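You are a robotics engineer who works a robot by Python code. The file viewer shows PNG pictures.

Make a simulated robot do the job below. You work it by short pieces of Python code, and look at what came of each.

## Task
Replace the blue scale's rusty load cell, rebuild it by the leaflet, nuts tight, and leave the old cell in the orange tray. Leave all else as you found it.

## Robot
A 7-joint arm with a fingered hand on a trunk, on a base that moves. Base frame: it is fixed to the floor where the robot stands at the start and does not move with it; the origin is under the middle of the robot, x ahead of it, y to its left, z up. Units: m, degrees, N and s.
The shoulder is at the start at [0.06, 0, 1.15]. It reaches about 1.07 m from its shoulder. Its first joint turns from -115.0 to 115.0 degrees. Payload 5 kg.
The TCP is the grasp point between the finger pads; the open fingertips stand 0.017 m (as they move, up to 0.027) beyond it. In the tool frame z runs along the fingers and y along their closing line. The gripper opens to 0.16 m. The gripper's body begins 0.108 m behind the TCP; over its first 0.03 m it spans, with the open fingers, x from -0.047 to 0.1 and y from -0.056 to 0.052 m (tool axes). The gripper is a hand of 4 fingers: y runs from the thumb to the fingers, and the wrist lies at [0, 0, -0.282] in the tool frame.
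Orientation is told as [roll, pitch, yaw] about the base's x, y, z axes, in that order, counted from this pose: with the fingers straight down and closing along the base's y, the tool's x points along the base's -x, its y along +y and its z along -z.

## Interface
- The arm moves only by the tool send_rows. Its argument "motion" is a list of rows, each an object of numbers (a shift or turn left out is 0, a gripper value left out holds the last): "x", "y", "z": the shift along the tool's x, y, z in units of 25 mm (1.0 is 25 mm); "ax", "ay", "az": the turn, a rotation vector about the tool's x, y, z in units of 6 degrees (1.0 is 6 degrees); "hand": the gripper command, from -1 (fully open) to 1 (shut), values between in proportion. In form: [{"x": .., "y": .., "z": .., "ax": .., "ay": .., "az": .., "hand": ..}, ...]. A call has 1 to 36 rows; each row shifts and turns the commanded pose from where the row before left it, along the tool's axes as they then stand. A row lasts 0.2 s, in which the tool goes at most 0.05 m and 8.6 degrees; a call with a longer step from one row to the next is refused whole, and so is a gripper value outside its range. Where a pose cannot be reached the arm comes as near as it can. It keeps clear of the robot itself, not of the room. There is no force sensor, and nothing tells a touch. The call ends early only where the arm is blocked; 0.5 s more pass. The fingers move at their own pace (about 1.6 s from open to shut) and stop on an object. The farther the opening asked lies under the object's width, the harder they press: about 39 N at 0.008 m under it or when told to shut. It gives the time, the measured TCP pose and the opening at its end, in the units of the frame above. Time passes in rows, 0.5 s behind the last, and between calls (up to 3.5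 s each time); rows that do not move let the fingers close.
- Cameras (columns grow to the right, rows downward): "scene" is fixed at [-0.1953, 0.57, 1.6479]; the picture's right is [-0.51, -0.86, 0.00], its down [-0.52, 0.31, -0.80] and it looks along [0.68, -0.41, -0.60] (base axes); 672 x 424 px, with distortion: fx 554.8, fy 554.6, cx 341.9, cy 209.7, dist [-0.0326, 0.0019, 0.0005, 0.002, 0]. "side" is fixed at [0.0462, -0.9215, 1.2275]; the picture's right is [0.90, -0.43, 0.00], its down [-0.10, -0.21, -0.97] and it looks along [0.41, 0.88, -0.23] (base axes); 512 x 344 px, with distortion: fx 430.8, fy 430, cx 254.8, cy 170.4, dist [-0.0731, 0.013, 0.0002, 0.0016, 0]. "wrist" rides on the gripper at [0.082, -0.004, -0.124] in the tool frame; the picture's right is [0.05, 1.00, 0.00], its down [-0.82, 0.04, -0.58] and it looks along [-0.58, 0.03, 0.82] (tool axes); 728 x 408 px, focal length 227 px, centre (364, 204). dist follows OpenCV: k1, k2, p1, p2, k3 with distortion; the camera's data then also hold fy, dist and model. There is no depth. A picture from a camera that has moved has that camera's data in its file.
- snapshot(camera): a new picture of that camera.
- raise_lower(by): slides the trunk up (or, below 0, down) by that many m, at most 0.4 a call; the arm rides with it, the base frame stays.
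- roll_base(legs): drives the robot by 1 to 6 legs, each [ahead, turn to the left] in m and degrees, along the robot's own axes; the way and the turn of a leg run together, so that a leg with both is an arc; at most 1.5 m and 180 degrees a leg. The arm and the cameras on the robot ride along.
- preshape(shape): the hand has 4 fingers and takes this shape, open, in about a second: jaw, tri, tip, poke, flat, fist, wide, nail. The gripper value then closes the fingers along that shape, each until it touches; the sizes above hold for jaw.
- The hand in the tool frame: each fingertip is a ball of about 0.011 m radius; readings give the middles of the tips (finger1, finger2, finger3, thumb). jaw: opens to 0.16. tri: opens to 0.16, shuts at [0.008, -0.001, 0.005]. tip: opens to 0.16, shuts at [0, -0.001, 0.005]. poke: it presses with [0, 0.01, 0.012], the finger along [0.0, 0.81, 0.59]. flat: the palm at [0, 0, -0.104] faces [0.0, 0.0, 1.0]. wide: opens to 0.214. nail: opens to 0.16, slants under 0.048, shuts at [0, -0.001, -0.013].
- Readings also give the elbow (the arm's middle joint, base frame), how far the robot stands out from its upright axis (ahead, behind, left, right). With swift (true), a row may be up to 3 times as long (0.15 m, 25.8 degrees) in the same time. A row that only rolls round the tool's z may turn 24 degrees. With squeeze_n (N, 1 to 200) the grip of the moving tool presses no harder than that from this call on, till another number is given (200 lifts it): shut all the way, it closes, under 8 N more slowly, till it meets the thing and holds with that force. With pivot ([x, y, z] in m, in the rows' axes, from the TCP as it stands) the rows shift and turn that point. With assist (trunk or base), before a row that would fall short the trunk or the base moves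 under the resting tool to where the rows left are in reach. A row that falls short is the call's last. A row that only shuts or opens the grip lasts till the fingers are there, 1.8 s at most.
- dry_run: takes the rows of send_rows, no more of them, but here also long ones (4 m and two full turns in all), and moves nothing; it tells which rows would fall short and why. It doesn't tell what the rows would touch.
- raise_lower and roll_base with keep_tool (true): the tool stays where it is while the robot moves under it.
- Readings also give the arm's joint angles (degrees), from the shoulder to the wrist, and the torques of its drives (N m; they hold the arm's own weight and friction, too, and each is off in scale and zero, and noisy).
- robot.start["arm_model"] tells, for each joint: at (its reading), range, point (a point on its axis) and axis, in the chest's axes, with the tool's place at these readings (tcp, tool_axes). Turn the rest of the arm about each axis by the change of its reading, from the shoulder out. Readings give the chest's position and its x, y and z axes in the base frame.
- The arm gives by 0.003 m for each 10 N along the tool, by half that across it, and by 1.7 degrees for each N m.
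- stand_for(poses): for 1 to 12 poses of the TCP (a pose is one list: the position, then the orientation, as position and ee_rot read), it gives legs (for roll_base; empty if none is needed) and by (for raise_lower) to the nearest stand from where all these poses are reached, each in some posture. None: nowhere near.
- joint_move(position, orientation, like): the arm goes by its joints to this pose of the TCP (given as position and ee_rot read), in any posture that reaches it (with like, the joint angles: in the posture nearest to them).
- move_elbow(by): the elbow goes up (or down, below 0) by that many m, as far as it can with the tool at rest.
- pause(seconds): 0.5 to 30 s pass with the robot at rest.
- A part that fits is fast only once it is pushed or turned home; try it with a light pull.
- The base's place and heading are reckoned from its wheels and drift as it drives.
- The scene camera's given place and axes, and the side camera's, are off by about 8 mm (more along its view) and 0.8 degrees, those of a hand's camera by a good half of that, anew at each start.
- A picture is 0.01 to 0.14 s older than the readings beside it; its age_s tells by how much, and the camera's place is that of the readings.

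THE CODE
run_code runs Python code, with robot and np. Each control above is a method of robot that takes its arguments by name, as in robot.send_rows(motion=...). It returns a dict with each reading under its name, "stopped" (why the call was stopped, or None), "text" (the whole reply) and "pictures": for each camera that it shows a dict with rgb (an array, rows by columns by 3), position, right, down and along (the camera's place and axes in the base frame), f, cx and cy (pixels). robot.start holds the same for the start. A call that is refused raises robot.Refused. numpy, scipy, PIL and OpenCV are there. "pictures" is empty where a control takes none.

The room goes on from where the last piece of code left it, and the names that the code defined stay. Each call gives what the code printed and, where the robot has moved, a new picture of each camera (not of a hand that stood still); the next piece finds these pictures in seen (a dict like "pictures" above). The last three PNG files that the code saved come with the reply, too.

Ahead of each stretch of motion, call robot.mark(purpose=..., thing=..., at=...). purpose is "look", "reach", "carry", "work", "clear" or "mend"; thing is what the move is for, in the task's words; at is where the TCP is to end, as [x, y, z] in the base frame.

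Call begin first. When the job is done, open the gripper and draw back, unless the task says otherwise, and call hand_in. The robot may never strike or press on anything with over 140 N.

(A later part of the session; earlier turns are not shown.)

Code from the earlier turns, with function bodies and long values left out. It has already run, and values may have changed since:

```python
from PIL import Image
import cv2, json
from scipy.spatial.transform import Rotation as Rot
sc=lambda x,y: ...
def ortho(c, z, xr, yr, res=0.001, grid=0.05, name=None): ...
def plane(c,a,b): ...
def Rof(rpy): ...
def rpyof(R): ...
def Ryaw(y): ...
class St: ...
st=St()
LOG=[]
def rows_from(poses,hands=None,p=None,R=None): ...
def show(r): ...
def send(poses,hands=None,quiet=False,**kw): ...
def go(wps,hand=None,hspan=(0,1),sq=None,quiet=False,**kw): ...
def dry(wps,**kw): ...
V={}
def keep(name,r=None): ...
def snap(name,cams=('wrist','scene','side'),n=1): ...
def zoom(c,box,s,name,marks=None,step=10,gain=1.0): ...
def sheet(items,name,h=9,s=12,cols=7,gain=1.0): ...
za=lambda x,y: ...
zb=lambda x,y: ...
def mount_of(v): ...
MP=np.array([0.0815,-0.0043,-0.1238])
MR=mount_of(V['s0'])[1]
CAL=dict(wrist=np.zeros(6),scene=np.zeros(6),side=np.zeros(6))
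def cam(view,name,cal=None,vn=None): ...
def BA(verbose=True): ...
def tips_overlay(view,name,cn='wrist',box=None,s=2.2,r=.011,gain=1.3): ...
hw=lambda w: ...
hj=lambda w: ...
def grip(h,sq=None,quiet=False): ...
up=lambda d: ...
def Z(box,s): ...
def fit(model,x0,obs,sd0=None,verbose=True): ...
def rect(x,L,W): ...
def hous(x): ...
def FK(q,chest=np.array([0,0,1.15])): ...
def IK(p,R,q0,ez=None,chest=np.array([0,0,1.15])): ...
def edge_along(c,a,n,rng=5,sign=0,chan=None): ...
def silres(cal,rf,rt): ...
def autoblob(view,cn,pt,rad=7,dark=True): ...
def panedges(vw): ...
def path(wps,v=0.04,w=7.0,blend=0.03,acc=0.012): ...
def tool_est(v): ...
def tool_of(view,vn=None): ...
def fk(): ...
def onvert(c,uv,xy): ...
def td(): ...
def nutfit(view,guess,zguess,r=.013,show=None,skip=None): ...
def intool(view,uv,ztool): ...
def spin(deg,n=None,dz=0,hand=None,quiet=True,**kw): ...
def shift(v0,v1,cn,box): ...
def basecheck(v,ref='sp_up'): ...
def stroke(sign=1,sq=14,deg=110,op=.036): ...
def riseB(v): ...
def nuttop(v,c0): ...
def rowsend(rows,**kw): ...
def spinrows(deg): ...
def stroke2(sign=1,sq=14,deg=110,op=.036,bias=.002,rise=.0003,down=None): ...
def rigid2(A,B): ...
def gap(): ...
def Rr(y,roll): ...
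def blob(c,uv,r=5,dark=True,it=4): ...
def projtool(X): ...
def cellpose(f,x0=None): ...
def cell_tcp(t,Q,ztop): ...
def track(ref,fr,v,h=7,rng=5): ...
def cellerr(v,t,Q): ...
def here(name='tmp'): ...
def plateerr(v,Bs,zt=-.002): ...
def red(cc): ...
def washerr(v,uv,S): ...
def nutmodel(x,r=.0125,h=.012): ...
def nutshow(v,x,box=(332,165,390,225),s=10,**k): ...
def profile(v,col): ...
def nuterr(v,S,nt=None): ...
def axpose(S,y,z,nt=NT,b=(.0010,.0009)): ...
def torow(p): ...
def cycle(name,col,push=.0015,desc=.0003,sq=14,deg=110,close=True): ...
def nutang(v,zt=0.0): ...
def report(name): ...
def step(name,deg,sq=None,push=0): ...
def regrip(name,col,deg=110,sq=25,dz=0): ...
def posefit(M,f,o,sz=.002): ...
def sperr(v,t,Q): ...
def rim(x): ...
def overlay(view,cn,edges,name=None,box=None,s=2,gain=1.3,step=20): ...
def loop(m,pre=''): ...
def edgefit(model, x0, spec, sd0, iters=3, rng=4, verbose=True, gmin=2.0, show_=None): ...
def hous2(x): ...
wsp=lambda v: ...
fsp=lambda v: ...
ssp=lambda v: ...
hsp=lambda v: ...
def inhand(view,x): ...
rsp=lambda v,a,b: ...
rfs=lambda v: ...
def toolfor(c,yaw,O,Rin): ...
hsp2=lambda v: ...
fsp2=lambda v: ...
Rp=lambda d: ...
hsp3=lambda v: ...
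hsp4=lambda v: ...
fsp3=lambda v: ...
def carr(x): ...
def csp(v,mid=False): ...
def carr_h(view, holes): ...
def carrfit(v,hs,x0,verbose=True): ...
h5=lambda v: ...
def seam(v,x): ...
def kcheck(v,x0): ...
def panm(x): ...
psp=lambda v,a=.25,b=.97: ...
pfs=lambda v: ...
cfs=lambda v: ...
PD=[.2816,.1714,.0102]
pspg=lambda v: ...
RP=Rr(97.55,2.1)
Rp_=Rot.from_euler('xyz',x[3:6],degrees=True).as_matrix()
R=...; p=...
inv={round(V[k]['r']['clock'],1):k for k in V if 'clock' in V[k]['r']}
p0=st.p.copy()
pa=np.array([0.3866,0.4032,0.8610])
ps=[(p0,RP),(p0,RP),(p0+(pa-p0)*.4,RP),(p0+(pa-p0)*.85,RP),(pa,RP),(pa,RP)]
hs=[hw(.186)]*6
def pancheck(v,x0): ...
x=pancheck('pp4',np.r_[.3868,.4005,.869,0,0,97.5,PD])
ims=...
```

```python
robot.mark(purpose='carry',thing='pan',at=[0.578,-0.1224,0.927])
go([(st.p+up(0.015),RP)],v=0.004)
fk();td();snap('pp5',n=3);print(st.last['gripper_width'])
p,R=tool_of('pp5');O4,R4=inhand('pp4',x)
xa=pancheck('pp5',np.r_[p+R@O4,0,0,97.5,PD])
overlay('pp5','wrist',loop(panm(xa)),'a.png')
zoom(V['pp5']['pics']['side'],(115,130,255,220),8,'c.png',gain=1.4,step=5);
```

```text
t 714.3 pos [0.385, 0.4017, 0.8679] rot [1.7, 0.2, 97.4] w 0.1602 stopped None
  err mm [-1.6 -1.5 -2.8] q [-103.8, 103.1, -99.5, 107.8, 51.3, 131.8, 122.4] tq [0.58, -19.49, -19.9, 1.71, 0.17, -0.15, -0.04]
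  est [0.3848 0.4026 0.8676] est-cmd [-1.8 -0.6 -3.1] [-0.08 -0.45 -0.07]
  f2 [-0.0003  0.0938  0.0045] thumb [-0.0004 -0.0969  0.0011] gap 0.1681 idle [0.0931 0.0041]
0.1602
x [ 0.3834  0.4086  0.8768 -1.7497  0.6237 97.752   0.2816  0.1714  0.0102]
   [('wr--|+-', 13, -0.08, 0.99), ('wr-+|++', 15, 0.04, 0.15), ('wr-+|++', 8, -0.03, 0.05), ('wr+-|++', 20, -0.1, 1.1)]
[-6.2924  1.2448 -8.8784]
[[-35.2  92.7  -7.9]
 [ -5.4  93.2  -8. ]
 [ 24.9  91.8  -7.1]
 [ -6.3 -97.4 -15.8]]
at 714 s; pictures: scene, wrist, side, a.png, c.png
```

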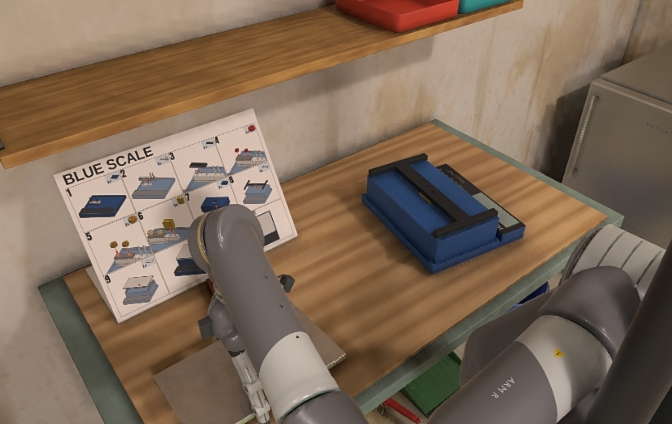

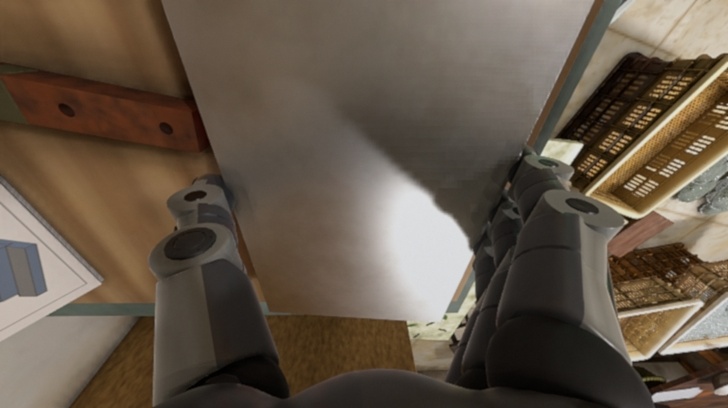

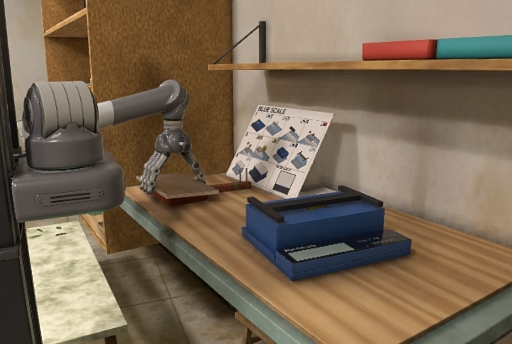

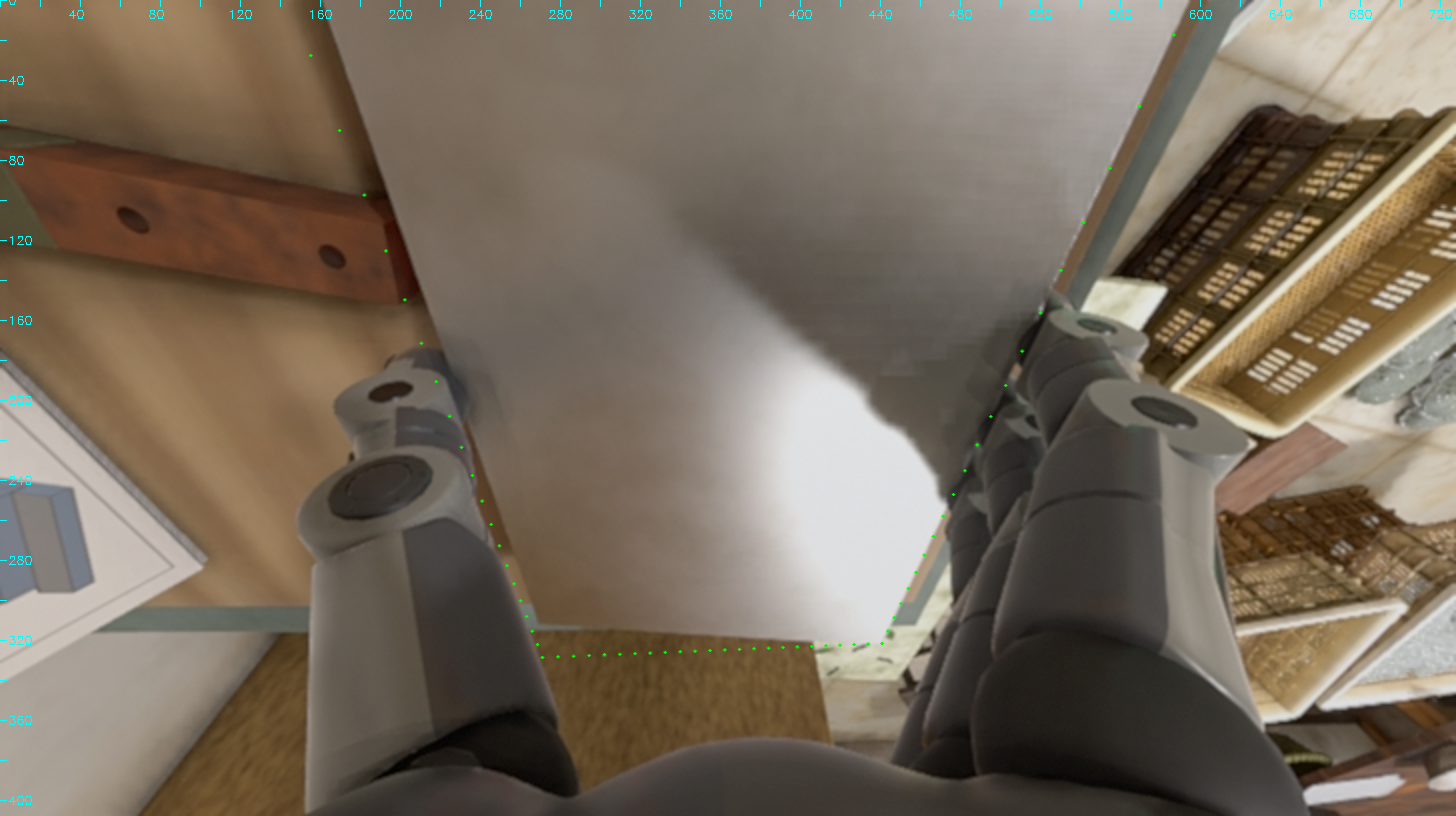

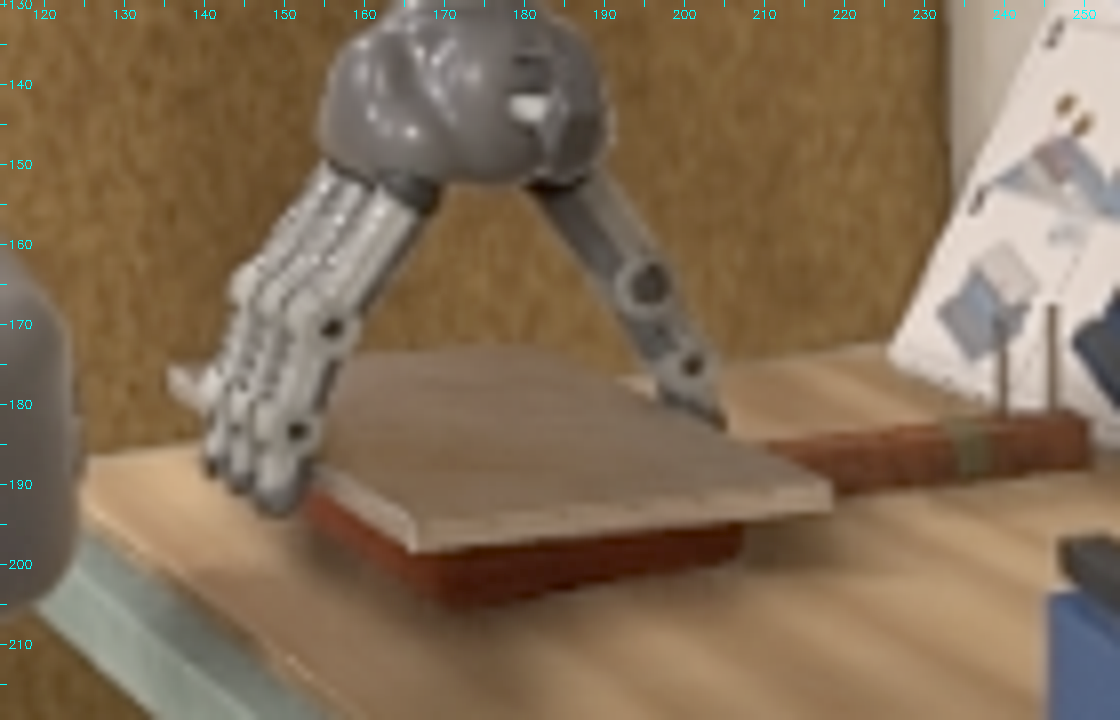

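```python
xa=pancheck('pp5',np.r_[.3868,.4005,.8735,3.2,0,97.5,PD])
names=['pp1','hs2','a3','h1','h2','pan_grip','pan_grip2','pan_grip3','pan_grip4','pan_grip5','pan_up5','pan_up6','pan_t0','h_grip','h_up','h_grip2','h_grip3','h_up3','hs3','hs4','hs5','pp2','pp3','pp4','pp5']
def capfind(v,uv,r):
    c=V[v]['pics']['wrist'];return blob(c,uv,r,it=8)
items=[];rows=[]
for v in names:
    T=V[v]['tips'];yf=T[0,1];yt=T[3,1]
    a=capfind(v,(583+(yf-.095)*3000,206+(yf-.095)*900),20);b=capfind(v,(551+(yf-.095)*2900,163+(yf-.095)*900),11)
    c_=capfind(v,(189+(yt+.096)*1300,243-(yt+.096)*450),27);d=capfind(v,(195+(yt+.096)*2500,195-(yt+.096)*600),13)
    rows.append((v,yf,a[0],b[0],yt,c_[0],d[0]));print(f'{v:10s} f1 {yf:.4f} {T[0,2]:.4f} mid {a[0]:.1f} dist {b[0]:.1f} | th {yt:.4f} {T[3,2]:.4f} mid {c_[0]:.1f} dist {d[0]:.1f}')
    items+=[(v,V[v]['pics']['wrist'],q) for q in (a,b,c_,d)]
sheet(items,'a.png',h=30,s=2,cols=12,gain=1.4)
```

```text
x [ 0.3874  0.4005  0.8729  3.4536  0.1664 97.3733  0.2816  0.1714  0.0102]
   [('wr--|+-', 11, 0.02, 0.07), ('wr-+|++', 13, 0.03, 0.16), ('wr-+|++', 8, -0.03, 0.05), ('wr+-|++', 20, 0.06, 0.68)]
[ 2.2162 -1.8424 -5.0206]
[[-27.4  94.6 -12.2]
 [  2.4  95.3 -12.6]
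 [ 32.7  94.2 -11.8]
 [  2.7 -95.2  -3.1]]
pp1        f1 0.1058 -0.0040 mid 618.4 dist 573.2 | th -0.1082 -0.0049 mid 172.5 dist 168.6
hs2        f1 0.1068 -0.0050 mid 615.7 dist 580.1 | th -0.1084 -0.0070 mid 175.3 dist 164.4
a3         f1 0.1041 -0.0025 mid 613.7 dist 573.2 | th -0.1031 -0.0028 mid 179.3 dist 174.1
h1         f1 0.1024 -0.0008 mid 594.8 dist 569.3 | th -0.1046 -0.0035 mid 186.8 dist 179.8
h2         f1 0.1027 -0.0005 mid 596.8 dist 560.4 | th -0.1048 -0.0029 mid 186.5 dist 180.0
pan_grip   f1 0.0939 0.0041 mid 576.0 dist 543.3 | th -0.0954 0.0016 mid 195.2 dist 198.5
pan_grip2  f1 0.0928 0.0057 mid 568.2 dist 541.6 | th -0.0992 0.0008 mid 191.7 dist 194.0
pan_grip3  f1 0.0956 0.0034 mid 579.6 dist 549.7 | th -0.0991 0.0004 mid 191.5 dist 190.7
pan_grip4  f1 0.0945 0.0036 mid 568.4 dist 542.4 | th -0.0949 0.0022 mid 189.0 dist 199.1
pan_grip5  f1 0.0968 0.0020 mid 586.9 dist 551.4 | th -0.0942 0.0018 mid 193.7 dist 195.3
pan_up5    f1 0.0955 0.0018 mid 587.2 dist 551.2 | th -0.0945 0.0011 mid 189.5 dist 195.0
pan_up6    f1 0.0959 0.0030 mid 582.5 dist 550.3 | th -0.0945 0.0011 mid 192.8 dist 197.7
pan_t0     f1 0.0954 0.0037 mid 571.8 dist 537.1 | th -0.0960 0.0012 mid 187.0 dist 196.1
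h_grip     f1 0.0916 0.0060 mid 554.1 dist 542.4 | th -0.0956 0.0026 mid 195.9 dist 202.7
h_up       f1 0.0893 0.0065 mid 550.9 dist 538.7 | th -0.0925 0.0041 mid 197.5 dist 207.4
h_grip2    f1 0.0950 0.0042 mid 568.3 dist 548.8 | th -0.1000 0.0003 mid 196.7 dist 193.9
h_grip3    f1 0.0915 0.0050 mid 559.5 dist 540.7 | th -0.0933 0.0032 mid 195.0 dist 204.1
h_up3      f1 0.0913 0.0059 mid 559.2 dist 536.4 | th -0.0933 0.0032 mid 195.0 dist 204.8
hs3        f1 0.0924 0.0060 mid 564.8 dist 544.0 | th -0.0924 0.0050 mid 201.7 dist 207.1
hs4        f1 0.0909 0.0061 mid 564.8 dist 536.4 | th -0.0924 0.0050 mid 204.0 dist 207.1
hs5        f1 0.0909 0.0061 mid 556.7 dist 538.3 | th -0.0928 0.0031 mid 195.0 dist 205.7
pp2        f1 0.0950 0.0039 mid 572.7 dist 534.4 | th -0.0969 0.0009 mid 187.4 dist 195.2
pp3        f1 0.0930 0.0052 mid 572.4 dist 528.7 | th -0.0958 0.0022 mid 187.9 dist 197.6
pp4        f1 0.0943 0.0032 mid 574.8 dist 541.1 | th -0.0976 0.0007 mid 185.7 dist 192.0
pp5        f1 0.0931 0.0041 mid 574.0 dist 531.4 | th -0.0969 0.0011 mid 187.5 dist 195.3
at 714 s; pictures: a.png
```

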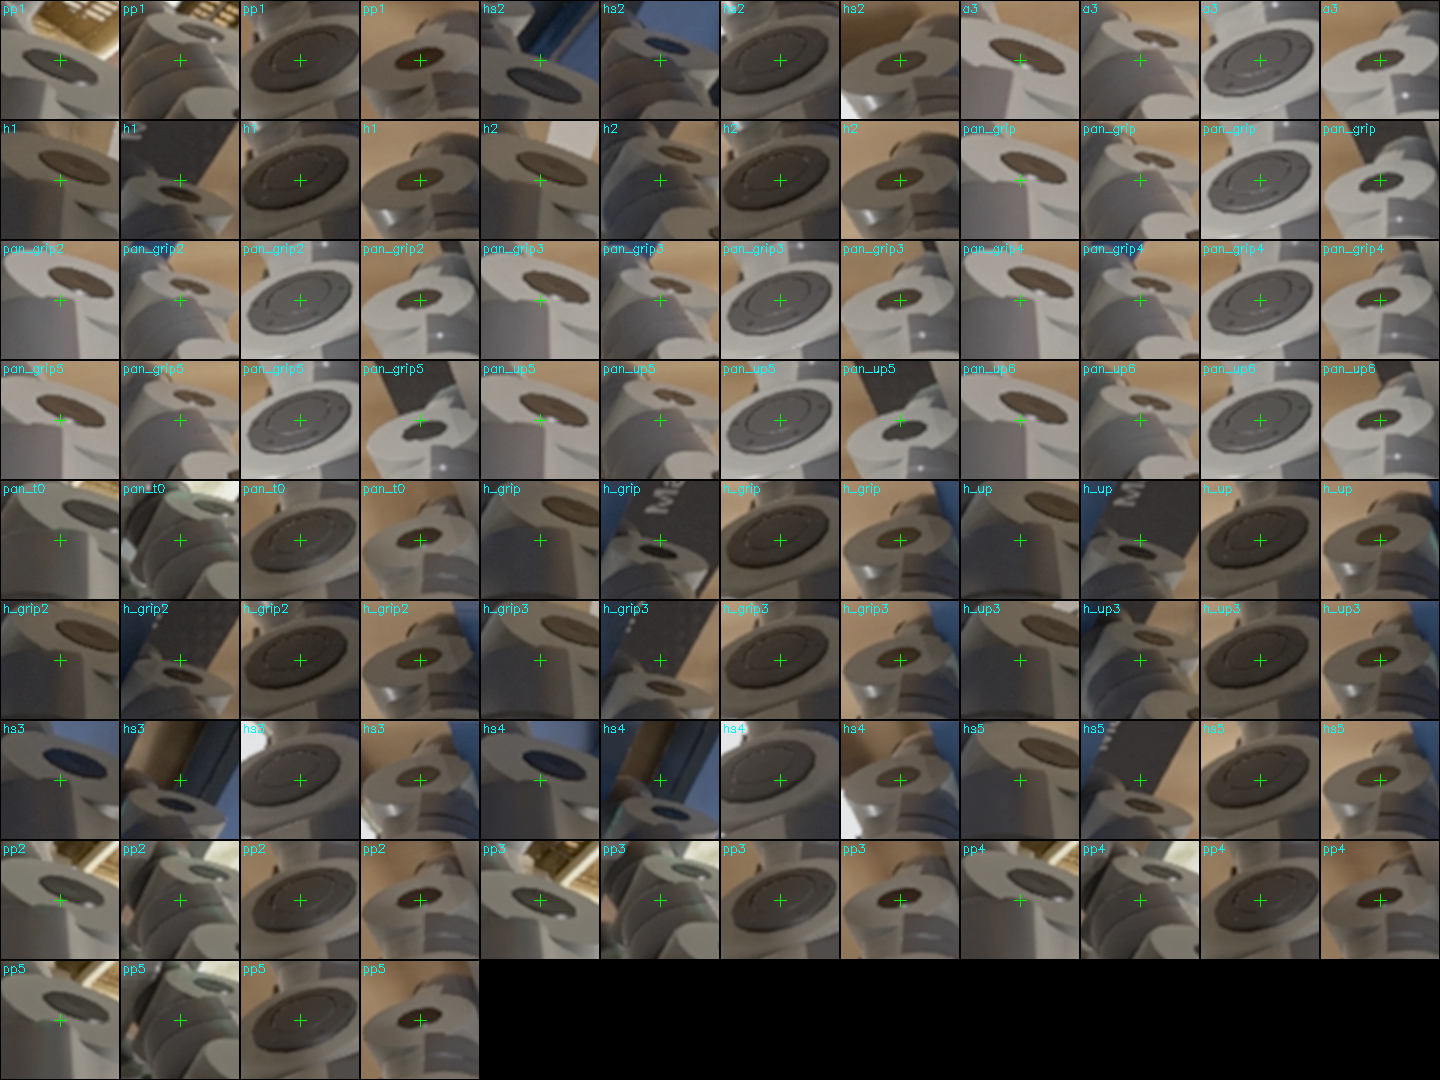

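```python
def onx(uv,xt):
    d=np.array([(uv[0]-364)/226.7,(uv[1]-204)/226.7,1]);k=CAL['wrist'];d=(Rot.from_rotvec(k[3:]).as_matrix()@MR).T@d;o=MP+k[:3];return o+d*(xt-o[0])/d[0]
for v,uv0 in [('pp1',(168.6,202)),('pan_grip',(198.5,194)),('pan_up6',(197.7,195)),('pan_t0',(196,195)),('h_grip3',(204,193)),('hs3',(207,193)),('hs5',(205.7,193)),('pp2',(195.2,195)),('pp3',(197.6,195)),('pp4',(192,196)),('pp5',(195.3,195)),('kk2',(274.5,197)),('v6',(289,194.5))]:
    uv=blob(V[v]['pics']['wrist'],uv0,12,it=6);T=V[v]['tips'][3]
    out=[]
    for xt in (.012,.014):
        J=onx(uv,xt);out.append(f'J {J[1]*1000:.1f} {J[2]*1000:.1f} len {np.linalg.norm((T-J)[1:])*1000:.1f} slope {np.degrees(np.arctan2(-(T[1]-J[1]),T[2]-J[2])):.1f}')
    print(f'{v:9s}',uv.round(1),T[1:],out)
snap('pp5b',('side','scene'),n=8)
zoom(V['pp5b']['pics']['side'],(180,145,225,200),20,'a.png',gain=1.3,step=5)
zoom(V['h_up3']['pics']['scene'],(370,160,430,225),15,'b.png',gain=1.3,step=5);zoom(V['hs7']['pics']['scene'],(370,160,430,225),15,'c.png',gain=1.3,step=5);
```

```text
pp1       [168.3 202.3] [-0.1082 -0.0049] ['J -102.1 -27.9 len 23.8 slope 14.8', 'J -99.4 -30.6 len 27.2 slope 18.8']
pan_grip  [199.2 194.5] [-0.0954  0.0016] ['J -91.4 -19.6 len 21.6 slope 10.8', 'J -89.0 -22.6 len 25.0 slope 14.9']
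pan_up6   [197.5 195.1] [-0.0945  0.0011] ['J -91.8 -20.3 len 21.6 slope 7.1', 'J -89.4 -23.2 len 24.8 slope 11.8']
pan_t0    [195.8 195.9] [-0.096   0.0012] ['J -92.3 -21.2 len 22.7 slope 9.5', 'J -89.9 -24.0 len 26.0 slope 13.7']
h_grip3   [203.7 194.6] [-0.0933  0.0032] ['J -89.0 -19.5 len 23.2 slope 10.8', 'J -86.6 -22.5 len 26.5 slope 14.6']
hs3       [206.5 194.2] [-0.0924  0.005 ] ['J -87.8 -19.0 len 24.5 slope 10.9', 'J -85.5 -22.0 len 27.9 slope 14.4']
hs5       [205.1 194.6] [-0.0928  0.0031] ['J -88.2 -19.5 len 23.1 slope 11.4', 'J -85.9 -22.5 len 26.5 slope 15.0']
pp2       [194.8 196.1] [-0.0969  0.0009] ['J -92.7 -21.4 len 22.7 slope 10.7', 'J -90.3 -24.2 len 26.0 slope 14.8']
pp3       [197.2 195.6] [-0.0958  0.0022] ['J -91.7 -20.8 len 23.4 slope 10.1', 'J -89.3 -23.7 len 26.7 slope 14.0']
pp4       [191.6 196.8] [-0.0976  0.0007] ['J -93.9 -22.1 len 23.1 slope 9.3', 'J -91.4 -25.0 len 26.4 slope 13.5']
pp5       [194.8 196. ] [-0.0969  0.0011] ['J -92.7 -21.3 len 22.8 slope 10.7', 'J -90.3 -24.2 len 26.1 slope 14.7']
kk2       [274.4 197.3] [-0.0274 -0.0128] ['J -50.8 -19.4 len 24.3 slope -74.3', 'J -49.5 -22.3 len 24.1 slope -66.7']
v6        [289.3 195. ] [-0.0331  0.0032] ['J -43.3 -16.4 len 22.1 slope -27.4', 'J -42.2 -19.5 len 24.4 slope -22.0']
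at 714 s; pictures: a.png, b.png, c.png
```

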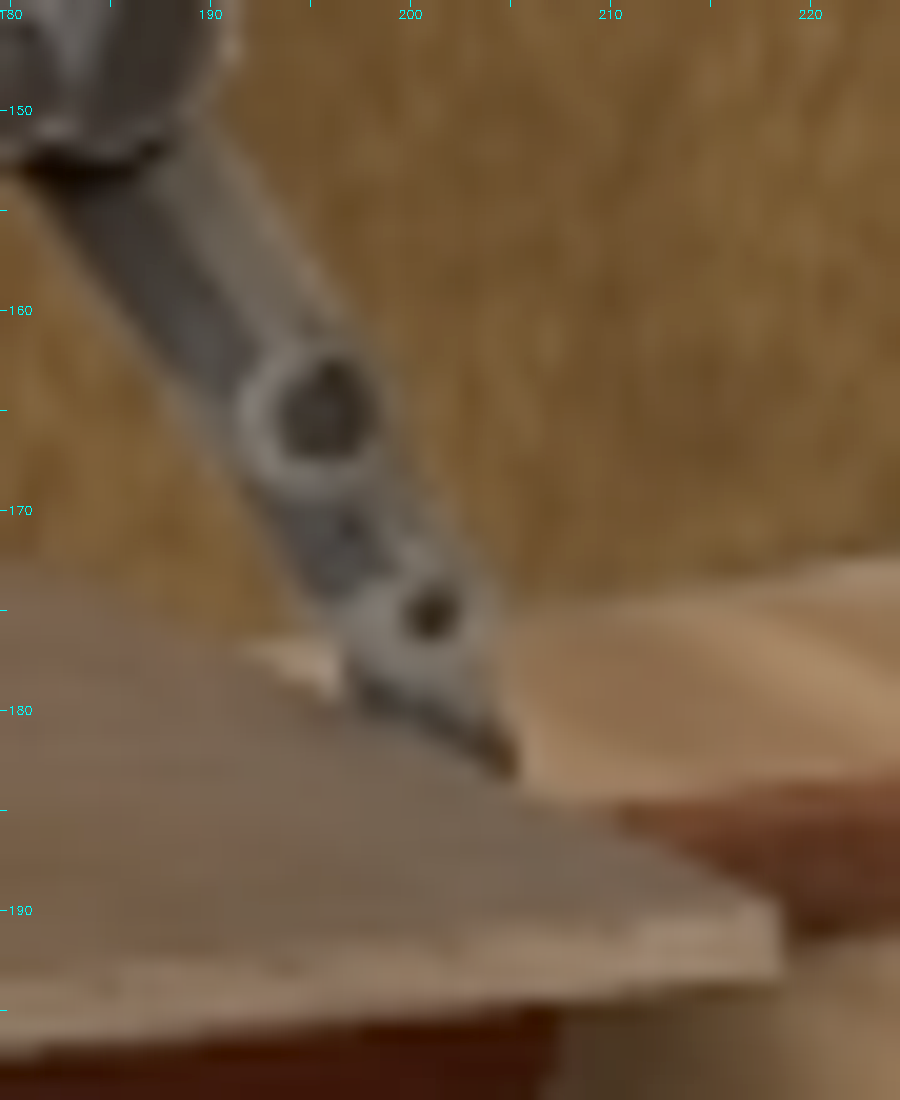

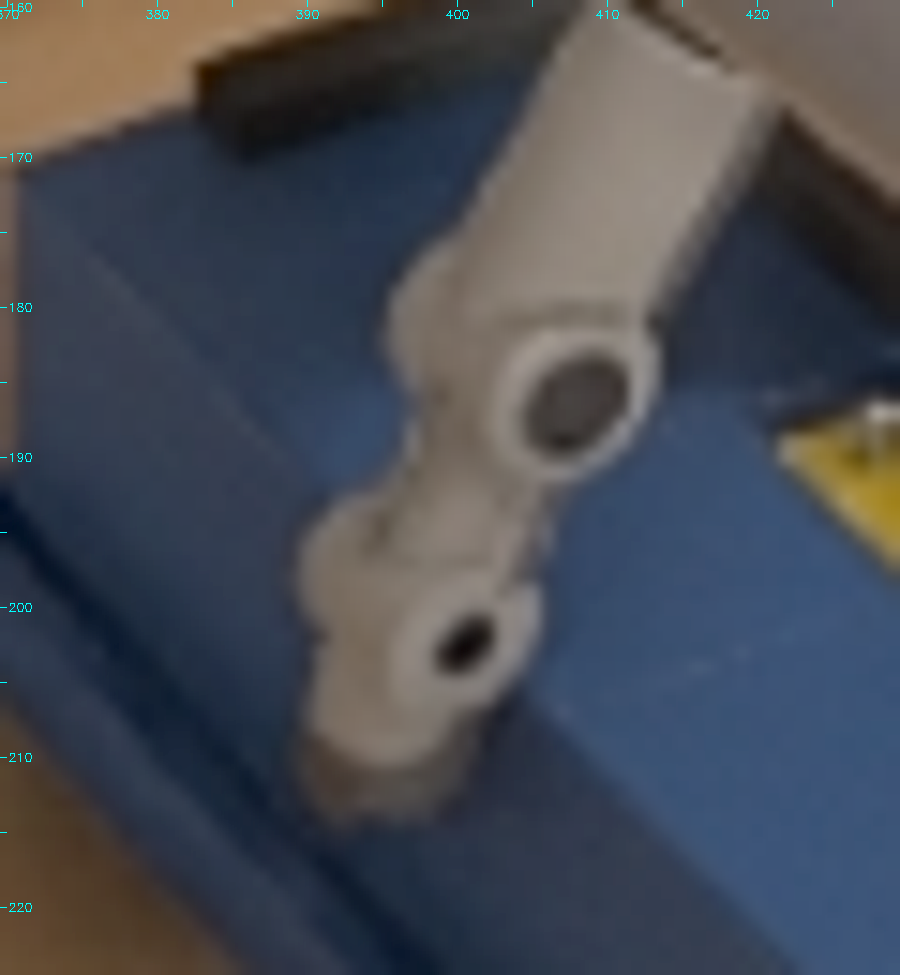

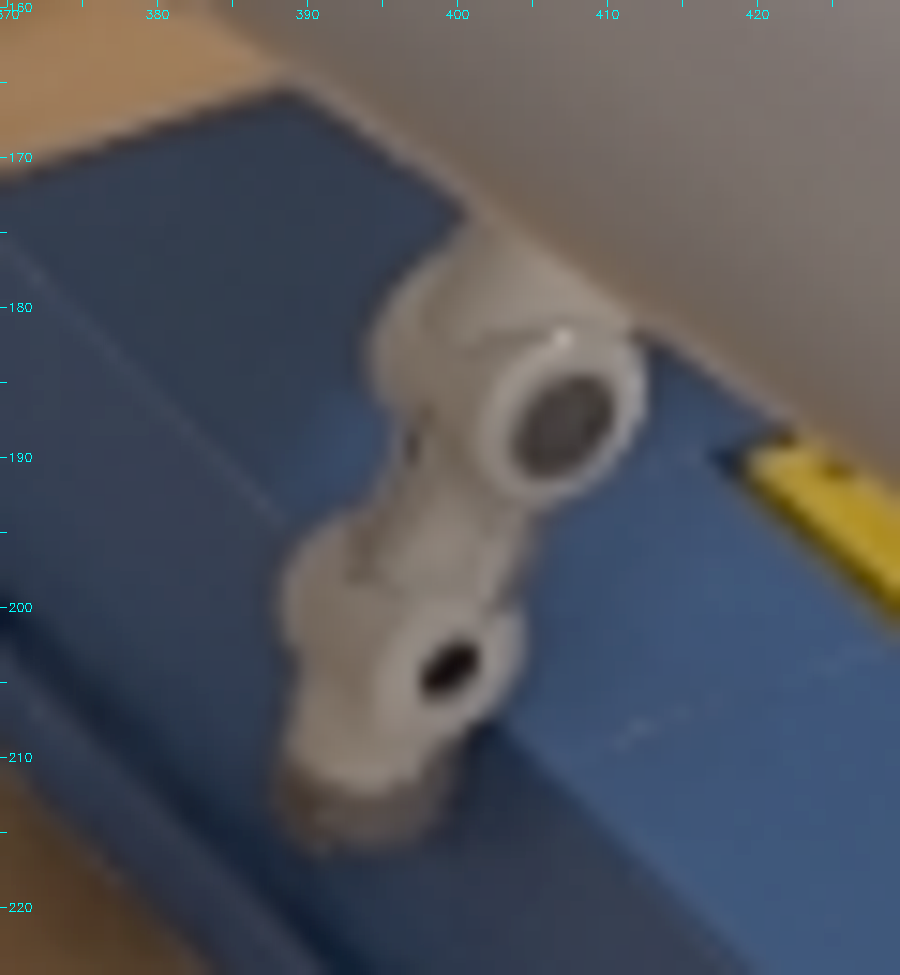

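```python
its=[]
for v,uv0 in [('pp1',(577,171)),('pan_grip',(547,162)),('pan_up6',(553,163)),('pan_t0',(554,163.7)),('h_grip3',(541,160.5)),('hs3',(541,160.5)),('hs5',(541,160.5)),('pp2',(548.7,162)),('pp3',(545,161.7)),('pp4',(552,162.7)),('pp5',(548.5,162.5)),('kk2',(543,162)),('v6',(590,175))]:
    uv=np.array(uv0,float);T=V[v]['tips'][0];its.append((v,V[v]['pics']['wrist'],uv))
    out=[]
    for xt in (.041,.043):
        J=onx(uv,xt);out.append(f'J {J[1]*1000:.1f} {J[2]*1000:.1f} len {np.linalg.norm((T-J)[1:])*1000:.1f} slope {np.degrees(np.arctan2((T[1]-J[1]),T[2]-J[2])):.1f}')
    print(f'{v:9s}',uv.round(1),T[1:],out)
sheet(its,'a.png',h=22,s=5,cols=7,gain=1.4)
print(V['kk0']['tips'])
zoom(V['kk0']['pics']['side'],(340,190,500,320),7,'b.png',gain=1.3,step=5);
zoom(V['pan_grip5']['pics']['side'],(230,130,430,290),6,'c.png',gain=1.3,step=5);
```

```text
pp1       [577. 171.] [ 0.1058 -0.004 ] ['J 97.4 -29.7 len 27.1 slope 18.1', 'J 92.6 -34.2 len 32.9 slope 23.6']
pan_grip  [547. 162.] [0.0939 0.0041] ['J 89.1 -20.7 len 25.2 slope 10.9', 'J 84.7 -25.5 len 31.0 slope 17.2']
pan_up6   [553. 163.] [0.0959 0.003 ] ['J 91.6 -21.6 len 25.0 slope 10.0', 'J 87.0 -26.4 len 30.7 slope 16.8']
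pan_t0    [554.  163.7] [0.0954 0.0037] ['J 91.5 -22.4 len 26.4 slope 8.5', 'J 87.0 -27.2 len 32.0 slope 15.3']
h_grip3   [541.  160.5] [0.0915 0.005 ] ['J 87.1 -19.1 len 24.5 slope 10.4', 'J 82.7 -24.1 len 30.3 slope 16.8']
hs3       [541.  160.5] [0.0924 0.006 ] ['J 87.1 -19.1 len 25.7 slope 12.0', 'J 82.7 -24.1 len 31.6 slope 17.8']
hs5       [541.  160.5] [0.0909 0.0061] ['J 87.1 -19.1 len 25.5 slope 8.6', 'J 82.7 -24.1 len 31.2 slope 15.1']
pp2       [548.7 162. ] [0.095  0.0039] ['J 90.1 -20.6 len 25.0 slope 11.4', 'J 85.6 -25.4 len 30.8 slope 17.7']
pp3       [545.  161.7] [0.093  0.0052] ['J 88.3 -20.4 len 26.1 slope 10.5', 'J 83.9 -25.3 len 31.8 slope 16.6']
pp4       [552.  162.7] [0.0943 0.0032] ['J 91.3 -21.3 len 24.6 slope 7.0', 'J 86.8 -26.1 len 30.2 slope 14.4']
pp5       [548.5 162.5] [0.0931 0.0041] ['J 89.5 -21.2 len 25.6 slope 8.1', 'J 85.1 -26.1 len 31.2 slope 14.9']
kk2       [543. 162.] [0.105  0.0005] ['J 86.9 -20.9 len 28.1 slope 40.2', 'J 82.6 -25.8 len 34.5 slope 40.5']
v6        [590. 175.] [ 0.1239 -0.014 ] ['J 100.6 -33.4 len 30.3 slope 50.2', 'J 95.6 -37.7 len 36.9 slope 50.1']
[[ 0.0302  0.1238 -0.0144]
 [-0.0006  0.0912  0.0062]
 [-0.0305  0.1243 -0.0139]
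 [ 0.0004 -0.0938  0.0031]]
at 714 s; pictures: a.png, b.png, c.png
```

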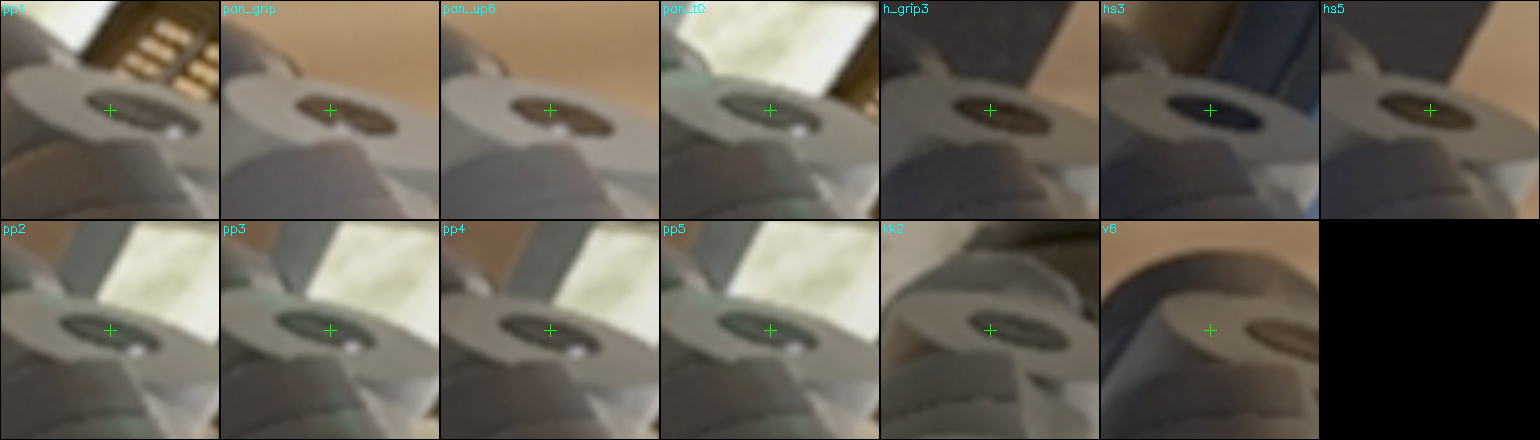

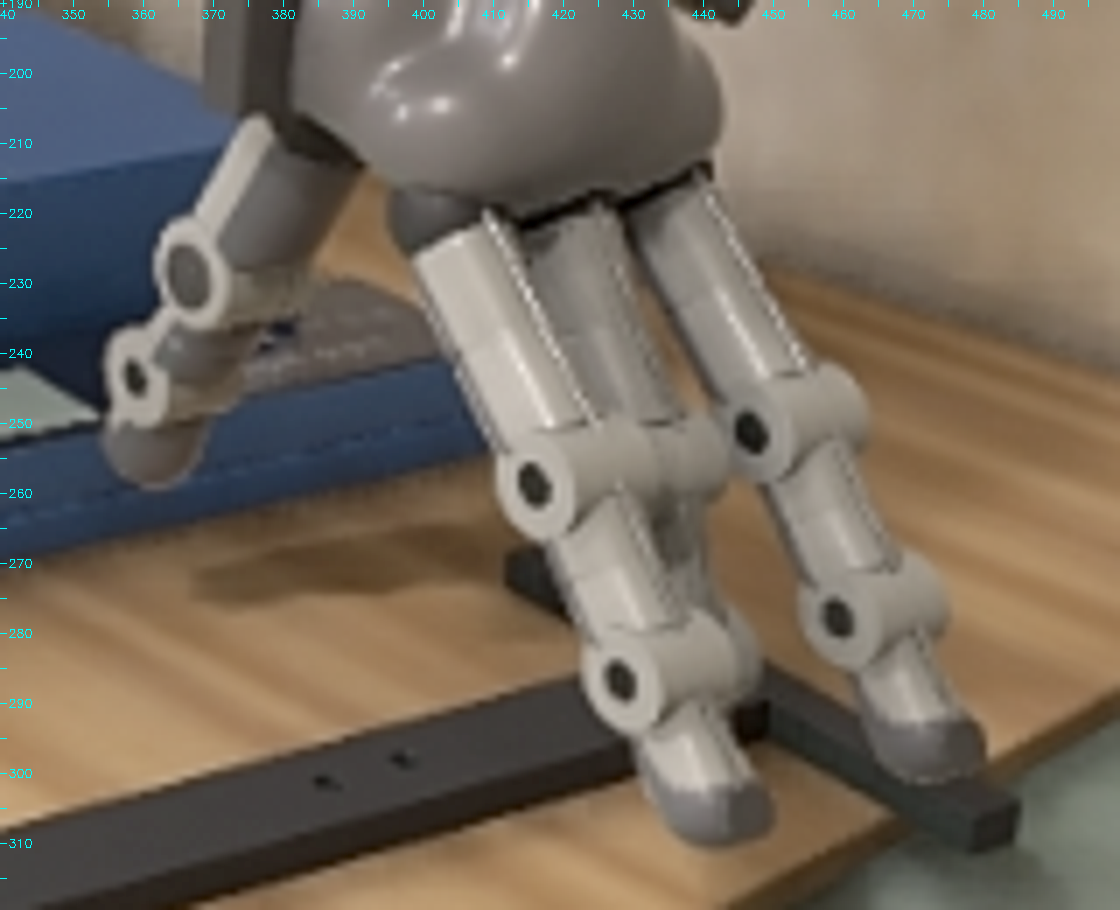

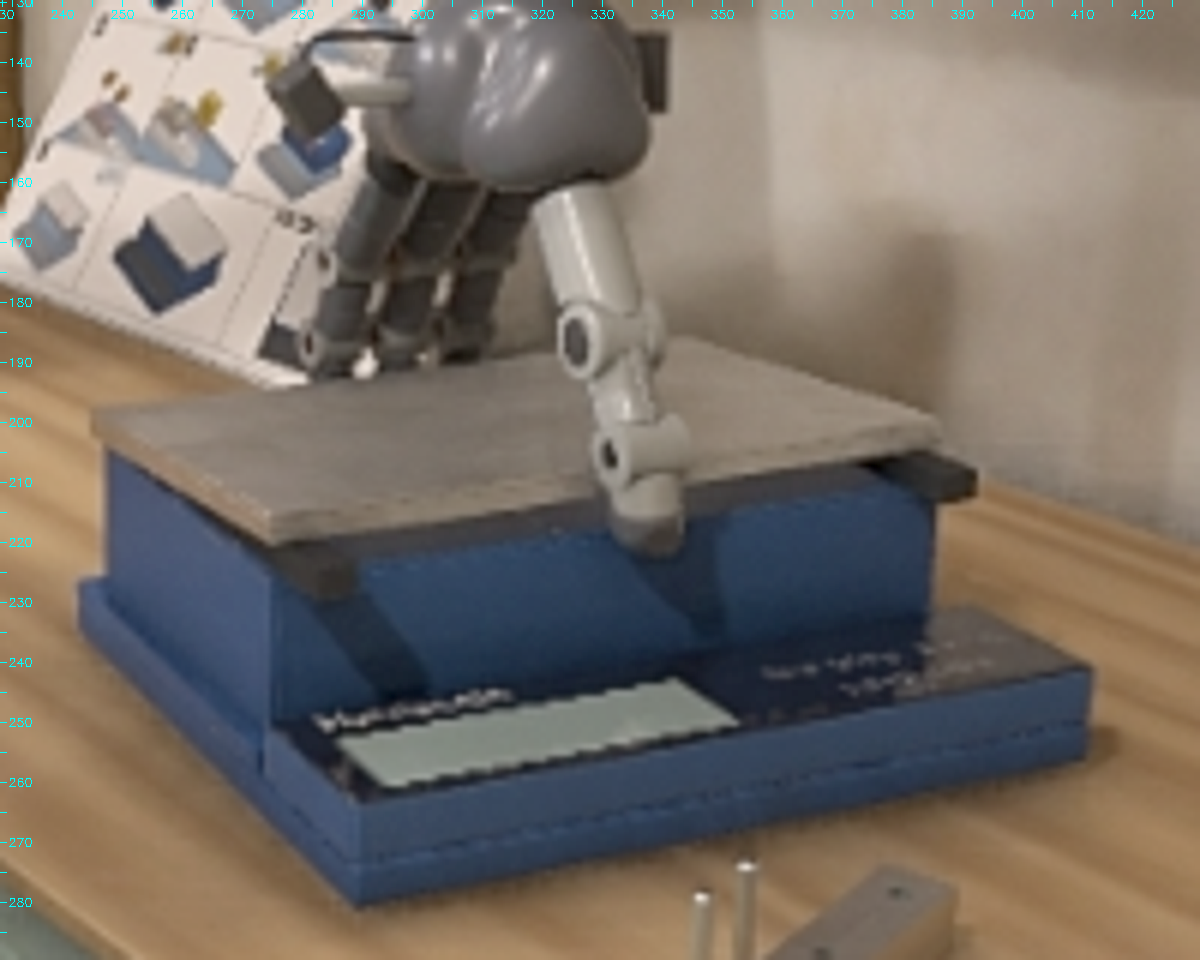

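```python
def capm(v):
    img=V[v]['pics']['wrist']['rgb'].astype('f').mean(2);ref=V['pp5']['pics']['wrist']['rgb'].astype('f').mean(2);out=[]
    for (u,w),(a,b) in [((582,205),(26,14)),((548.5,162.5),(16,7)),((189,243),(32,22)),((195,196),(18,10))]:
        u,w=int(u),int(w);t=ref[w-b:w+b+1,u-a:u+a+1];sub=img[w-b-14:w+b+15,u-a-45:u+a+46]
        m=cv2.matchTemplate(sub,t,cv2.TM_CCOEFF_NORMED);j,i=np.unravel_index(m.argmax(),m.shape);i=min(max(i,1),m.shape[1]-2)
        d=.5*(m[j,i-1]-m[j,i+1])/(m[j,i-1]-2*m[j,i]+m[j,i+1]);out.append(u+i-45+d)
    T=V[v]['tips'];print(f'{v:10s} fmid {out[0]:.1f} fdist {out[1]:.1f} bow {out[0]-582-(out[1]-548)*1.15:.1f} | tmid {out[2]:.1f} tdist {out[3]:.1f} bow {-(out[2]-189-(out[3]-195)*1.0):.1f} | f {T[:3,1].mean():.4f} {T[:3,2].mean():.4f} th {T[3,1]:.4f} {T[3,2]:.4f} w {V[v]["r"]["gripper_width"]}')
    return out
for v in ['pp1','hs2','a3','h1','pan_grip','pan_grip2','pan_grip3','pan_grip4','pan_grip5','pan_up5','pan_up6','pan_t0','h_grip','h_up','h_grip2','h_up2','h_grip3','h_up3','hs3','hs4','hs5','pp2','pp3','pp4','pp5']: capm(v)
```

```text
pp1        fmid 615.1 fdist 552.3 bow 28.2 | tmid 175.9 tdist 169.4 bow -12.5 | f 0.1058 -0.0040 th -0.1082 -0.0049 w 0.1926
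hs2        fmid 616.0 fdist 583.4 bow -6.7 | tmid 178.0 tdist 166.7 bow -17.2 | f 0.1061 -0.0042 th -0.1084 -0.0070 w 0.1962
a3         fmid 616.5 fdist 547.3 bow 35.3 | tmid 179.6 tdist 174.6 bow -10.9 | f 0.1039 -0.0032 th -0.1031 -0.0028 w 0.1938
h1         fmid 601.6 fdist 573.4 bow -9.6 | tmid 185.2 tdist 180.9 bow -10.3 | f 0.1023 -0.0007 th -0.1046 -0.0035 w 0.1828
pan_grip   fmid 583.1 fdist 542.4 bow 7.6 | tmid 194.7 tdist 199.5 bow -1.2 | f 0.0939 0.0042 th -0.0954 0.0016 w 0.169
pan_grip2  fmid 578.3 fdist 538.4 bow 7.4 | tmid 191.5 tdist 194.1 bow -3.4 | f 0.0926 0.0048 th -0.0992 0.0008 w 0.1679
pan_grip3  fmid 587.3 fdist 546.2 bow 7.4 | tmid 191.5 tdist 190.6 bow -6.8 | f 0.0961 0.0029 th -0.0991 0.0004 w 0.1749
pan_grip4  fmid 579.2 fdist 539.0 bow 7.5 | tmid 189.3 tdist 198.8 bow 3.5 | f 0.0942 0.0043 th -0.0949 0.0022 w 0.1618
pan_grip5  fmid 591.8 fdist 550.4 bow 7.0 | tmid 192.9 tdist 198.2 bow -0.8 | f 0.0967 0.0022 th -0.0942 0.0018 w 0.178
pan_up5    fmid 593.7 fdist 551.0 bow 8.3 | tmid 189.4 tdist 197.3 bow 1.9 | f 0.0958 0.0020 th -0.0945 0.0011 w 0.169
pan_up6    fmid 589.5 fdist 547.6 bow 8.0 | tmid 192.3 tdist 198.0 bow -0.4 | f 0.0962 0.0027 th -0.0945 0.0011 w 0.1743
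pan_t0     fmid 590.1 fdist 548.6 bow 7.4 | tmid 188.5 tdist 195.6 bow 1.1 | f 0.0951 0.0030 th -0.0960 0.0012 w 0.1731
h_grip     fmid 571.7 fdist 537.9 bow 1.3 | tmid 195.2 tdist 202.0 bow 0.8 | f 0.0913 0.0062 th -0.0956 0.0026 w 0.1623
h_up       fmid 570.6 fdist 534.8 bow 3.8 | tmid 196.3 tdist 206.6 bow 4.3 | f 0.0892 0.0067 th -0.0925 0.0041 w 0.1587
h_grip2    fmid 582.7 fdist 540.5 bow 9.4 | tmid 194.9 tdist 194.0 bow -6.9 | f 0.0948 0.0037 th -0.1000 0.0003 w 0.1694
h_up2      fmid 581.9 fdist 548.9 bow -1.2 | tmid 196.7 tdist 203.1 bow 0.5 | f 0.0930 0.0048 th -0.0945 0.0032 w 0.1657
h_grip3    fmid 579.0 fdist 545.5 bow -0.1 | tmid 193.3 tdist 203.2 bow 3.9 | f 0.0912 0.0058 th -0.0933 0.0032 w 0.1581
h_up3      fmid 576.3 fdist 543.3 bow -0.2 | tmid 193.2 tdist 204.3 bow 5.1 | f 0.0911 0.0061 th -0.0933 0.0032 w 0.1575
hs3        fmid 572.3 fdist 533.4 bow 7.1 | tmid 195.8 tdist 206.1 bow 4.3 | f 0.0922 0.0061 th -0.0924 0.0050 w 0.1598
hs4        fmid 572.2 fdist 532.8 bow 7.7 | tmid 196.0 tdist 206.8 bow 4.8 | f 0.0917 0.0061 th -0.0924 0.0050 w 0.1593
hs5        fmid 570.5 fdist 532.4 bow 6.4 | tmid 193.5 tdist 205.1 bow 5.6 | f 0.0909 0.0062 th -0.0928 0.0031 w 0.1584
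pp2        fmid 580.8 fdist 549.1 bow -2.5 | tmid 188.8 tdist 194.9 bow 0.0 | f 0.0952 0.0040 th -0.0969 0.0009 w 0.1669
pp3        fmid 578.9 fdist 544.6 bow 0.9 | tmid 189.3 tdist 196.9 bow 1.5 | f 0.0930 0.0049 th -0.0958 0.0022 w 0.1612
pp4        fmid 585.5 fdist 552.4 bow -1.6 | tmid 188.2 tdist 191.6 bow -2.6 | f 0.0947 0.0031 th -0.0976 0.0007 w 0.1759
pp5        fmid 582.0 fdist 548.0 bow -0.0 | tmid 189.0 tdist 195.0 bow -0.0 | f 0.0932 0.0041 th -0.0969 0.0011 w 0.1602
at 714 s; pictures: none, as the robot has not moved
```

```python
robot.mark(purpose='mend',thing='pan',at=[0.3866,0.403,0.860])
RP2=Rr(97.55,3.0);p0=st.p.copy();pa=np.array([0.3878,0.4026,0.8640])
ps=[(p0-up(.003),RP),(p0-up(.006),RP),(pa,RP),(pa,RP2),(pa,RP2)]
send(ps,[1.0,1.0,hw(.184),hw(.184),hw(.184)],quiet=True);fk();td();snap('pp6',('wrist',));capm('pp6')
x=pancheck('pp6',np.r_[.3868,.4005,.869,0,0,97.5,PD])
```

```text
est [0.3859 0.4019 0.8618] est-cmd [-1.9 -0.7 -2.2] [ 0.04  0.12 -0.01]
  f2 [-0.0003  0.1035 -0.0011] thumb [ 0.     -0.1076 -0.0051] gap 0.1885 idle [ 0.103  -0.0005]
pp6        fmid 603.1 fdist 541.2 bow 29.0 | tmid 174.0 tdist 169.9 bow -10.0 | f 0.1034 -0.0012 th -0.1076 -0.0051 w 0.1868
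x [ 0.3881  0.4001  0.8683 -0.1767  0.0589 97.5225  0.2816  0.1714  0.0102]
   [('wr--|+-', 11, -0.01, 0.09), ('wr-+|++', 13, -0.01, 0.18), ('wr-+|++', 8, -0.04, 0.06), ('wr+-|++', 20, -0.06, 0.26)]
[ 1.7793 -1.3503 -6.4   ]
[[ -28.7  104.5   -0. ]
 [   2.1  105.     0.7]
 [  31.4  105.1    1.6]
 [   1.7 -106.    -7.4]]
at 716 s; pictures: scene, wrist, side
```

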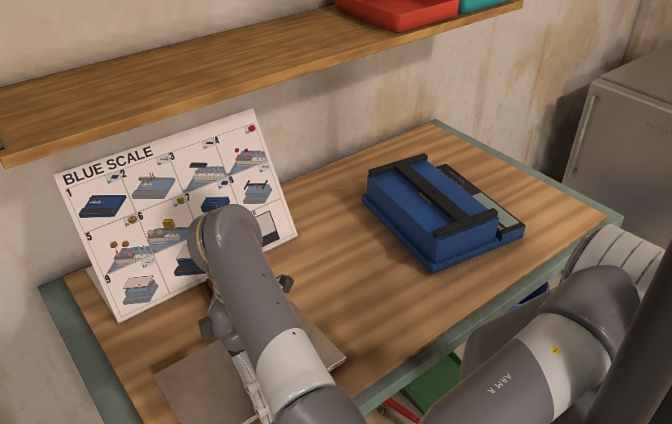

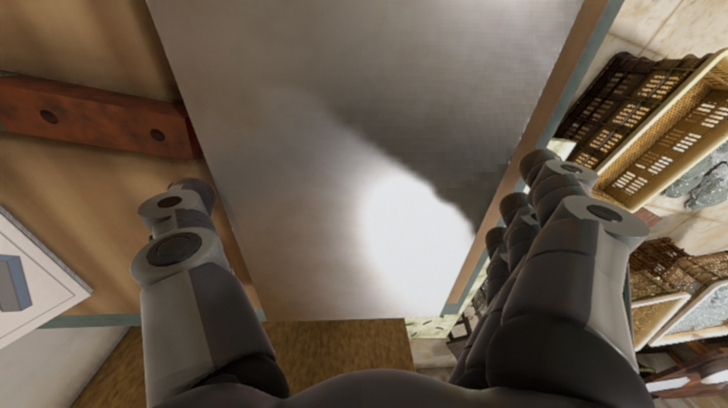

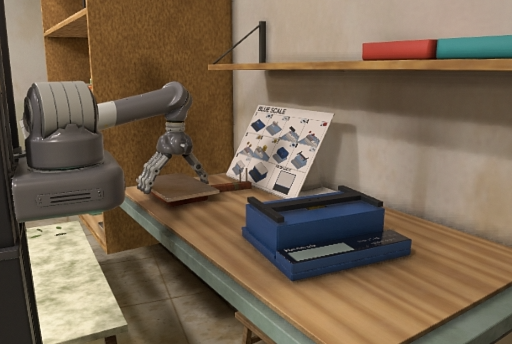

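```python
RP2=Rr(97.55,2.5);pa=st.p+np.array([0.0018,0.0002,-0.0007])
send([(pa,RP2)]*3,[hw(.184),1.0,1.0],quiet=True,squeeze_n=8)
def rep(n):
    snap('tmp2',('wrist',));p,R=tool_of('tmp2');print(n,'est z %.4f cmd %.4f'%(p[2],st.p[2]),'roll %.2f'%rpyof(R)[0],st.last['joint torques'][1:3]);capm('tmp2');V['sq%s'%n]=V['tmp2']
rep(8)
for n in (14,21,29,200):
    p0=st.p.copy();send([(p0-up(.0009),RP2),(p0-up(.0015),RP2)],[1.0,1.0],quiet=True,squeeze_n=n);rep(n)
snap('pp7',n=2);x=pancheck('pp7',np.r_[.3878,.4005,.8685,0,0,97.5,PD])
ims=[zoom(V[k]['pics']['wrist'],(130,130,270,300),3,None,gain=1.5) for k in ['pan_t0','sq8','sq21','pp7']]+[zoom(V[k]['pics']['wrist'],(480,120,620,290),3,None,gain=1.5) for k in ['pan_t0','sq8','sq21','pp7']]
Image.fromarray(np.vstack([np.hstack(ims[:4]),np.hstack(ims[4:])])).save('a.png')
```

```text
8 est z 0.8618 cmd 0.8633 roll 2.50 [-18.76, -18.42]
tmp2       fmid 584.0 fdist 552.3 bow -3.0 | tmid 193.4 tdist 194.4 bow -5.0 | f 0.0971 0.0032 th -0.0978 0.0009 w 0.1715
14 est z 0.8619 cmd 0.8618 roll 2.64 [-18.39, -16.76]
tmp2       fmid 579.0 fdist 550.3 bow -5.6 | tmid 193.2 tdist 195.2 bow -4.0 | f 0.0960 0.0043 th -0.0978 0.0009 w 0.1698
21 est z 0.8618 cmd 0.8603 roll 2.62 [-17.69, -15.33]
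tmp2       fmid 584.6 fdist 551.8 bow -1.8 | tmid 192.7 tdist 195.9 bow -2.8 | f 0.0957 0.0042 th -0.0966 0.0015 w 0.1712
29 est z 0.8615 cmd 0.8588 roll 2.52 [-15.78, -12.87]
tmp2       fmid 579.4 fdist 550.5 bow -5.5 | tmid 192.5 tdist 196.0 bow -2.4 | f 0.0949 0.0036 th -0.0959 0.0025 w 0.1719
200 est z 0.8618 cmd 0.8573 roll 2.49 [-15.51, -10.77]
tmp2       fmid 579.6 fdist 551.8 bow -6.8 | tmid 191.2 tdist 197.8 bow 0.6 | f 0.0947 0.0033 th -0.0950 0.0029 w 0.1691
x [ 0.3891  0.3992  0.8685  0.0049  0.0659 97.5266  0.2816  0.1714  0.0102]
   [('wr--|+-', 11, 0.01, 0.09), ('wr-+|++', 13, -0.02, 0.14), ('wr-+|++', 8, -0.02, 0.05), ('wr+-|++', 20, 0.0, 0.6)]
[ 1.4013  0.914  -6.7039]
[[-28.2  94.2  -6.5]
 [  0.8  93.8  -6.1]
 [ 31.7  94.2  -5.2]
 [  1.4 -95.4 -13.7]]
at 720 s; pictures: scene, wrist, side, a.png
```

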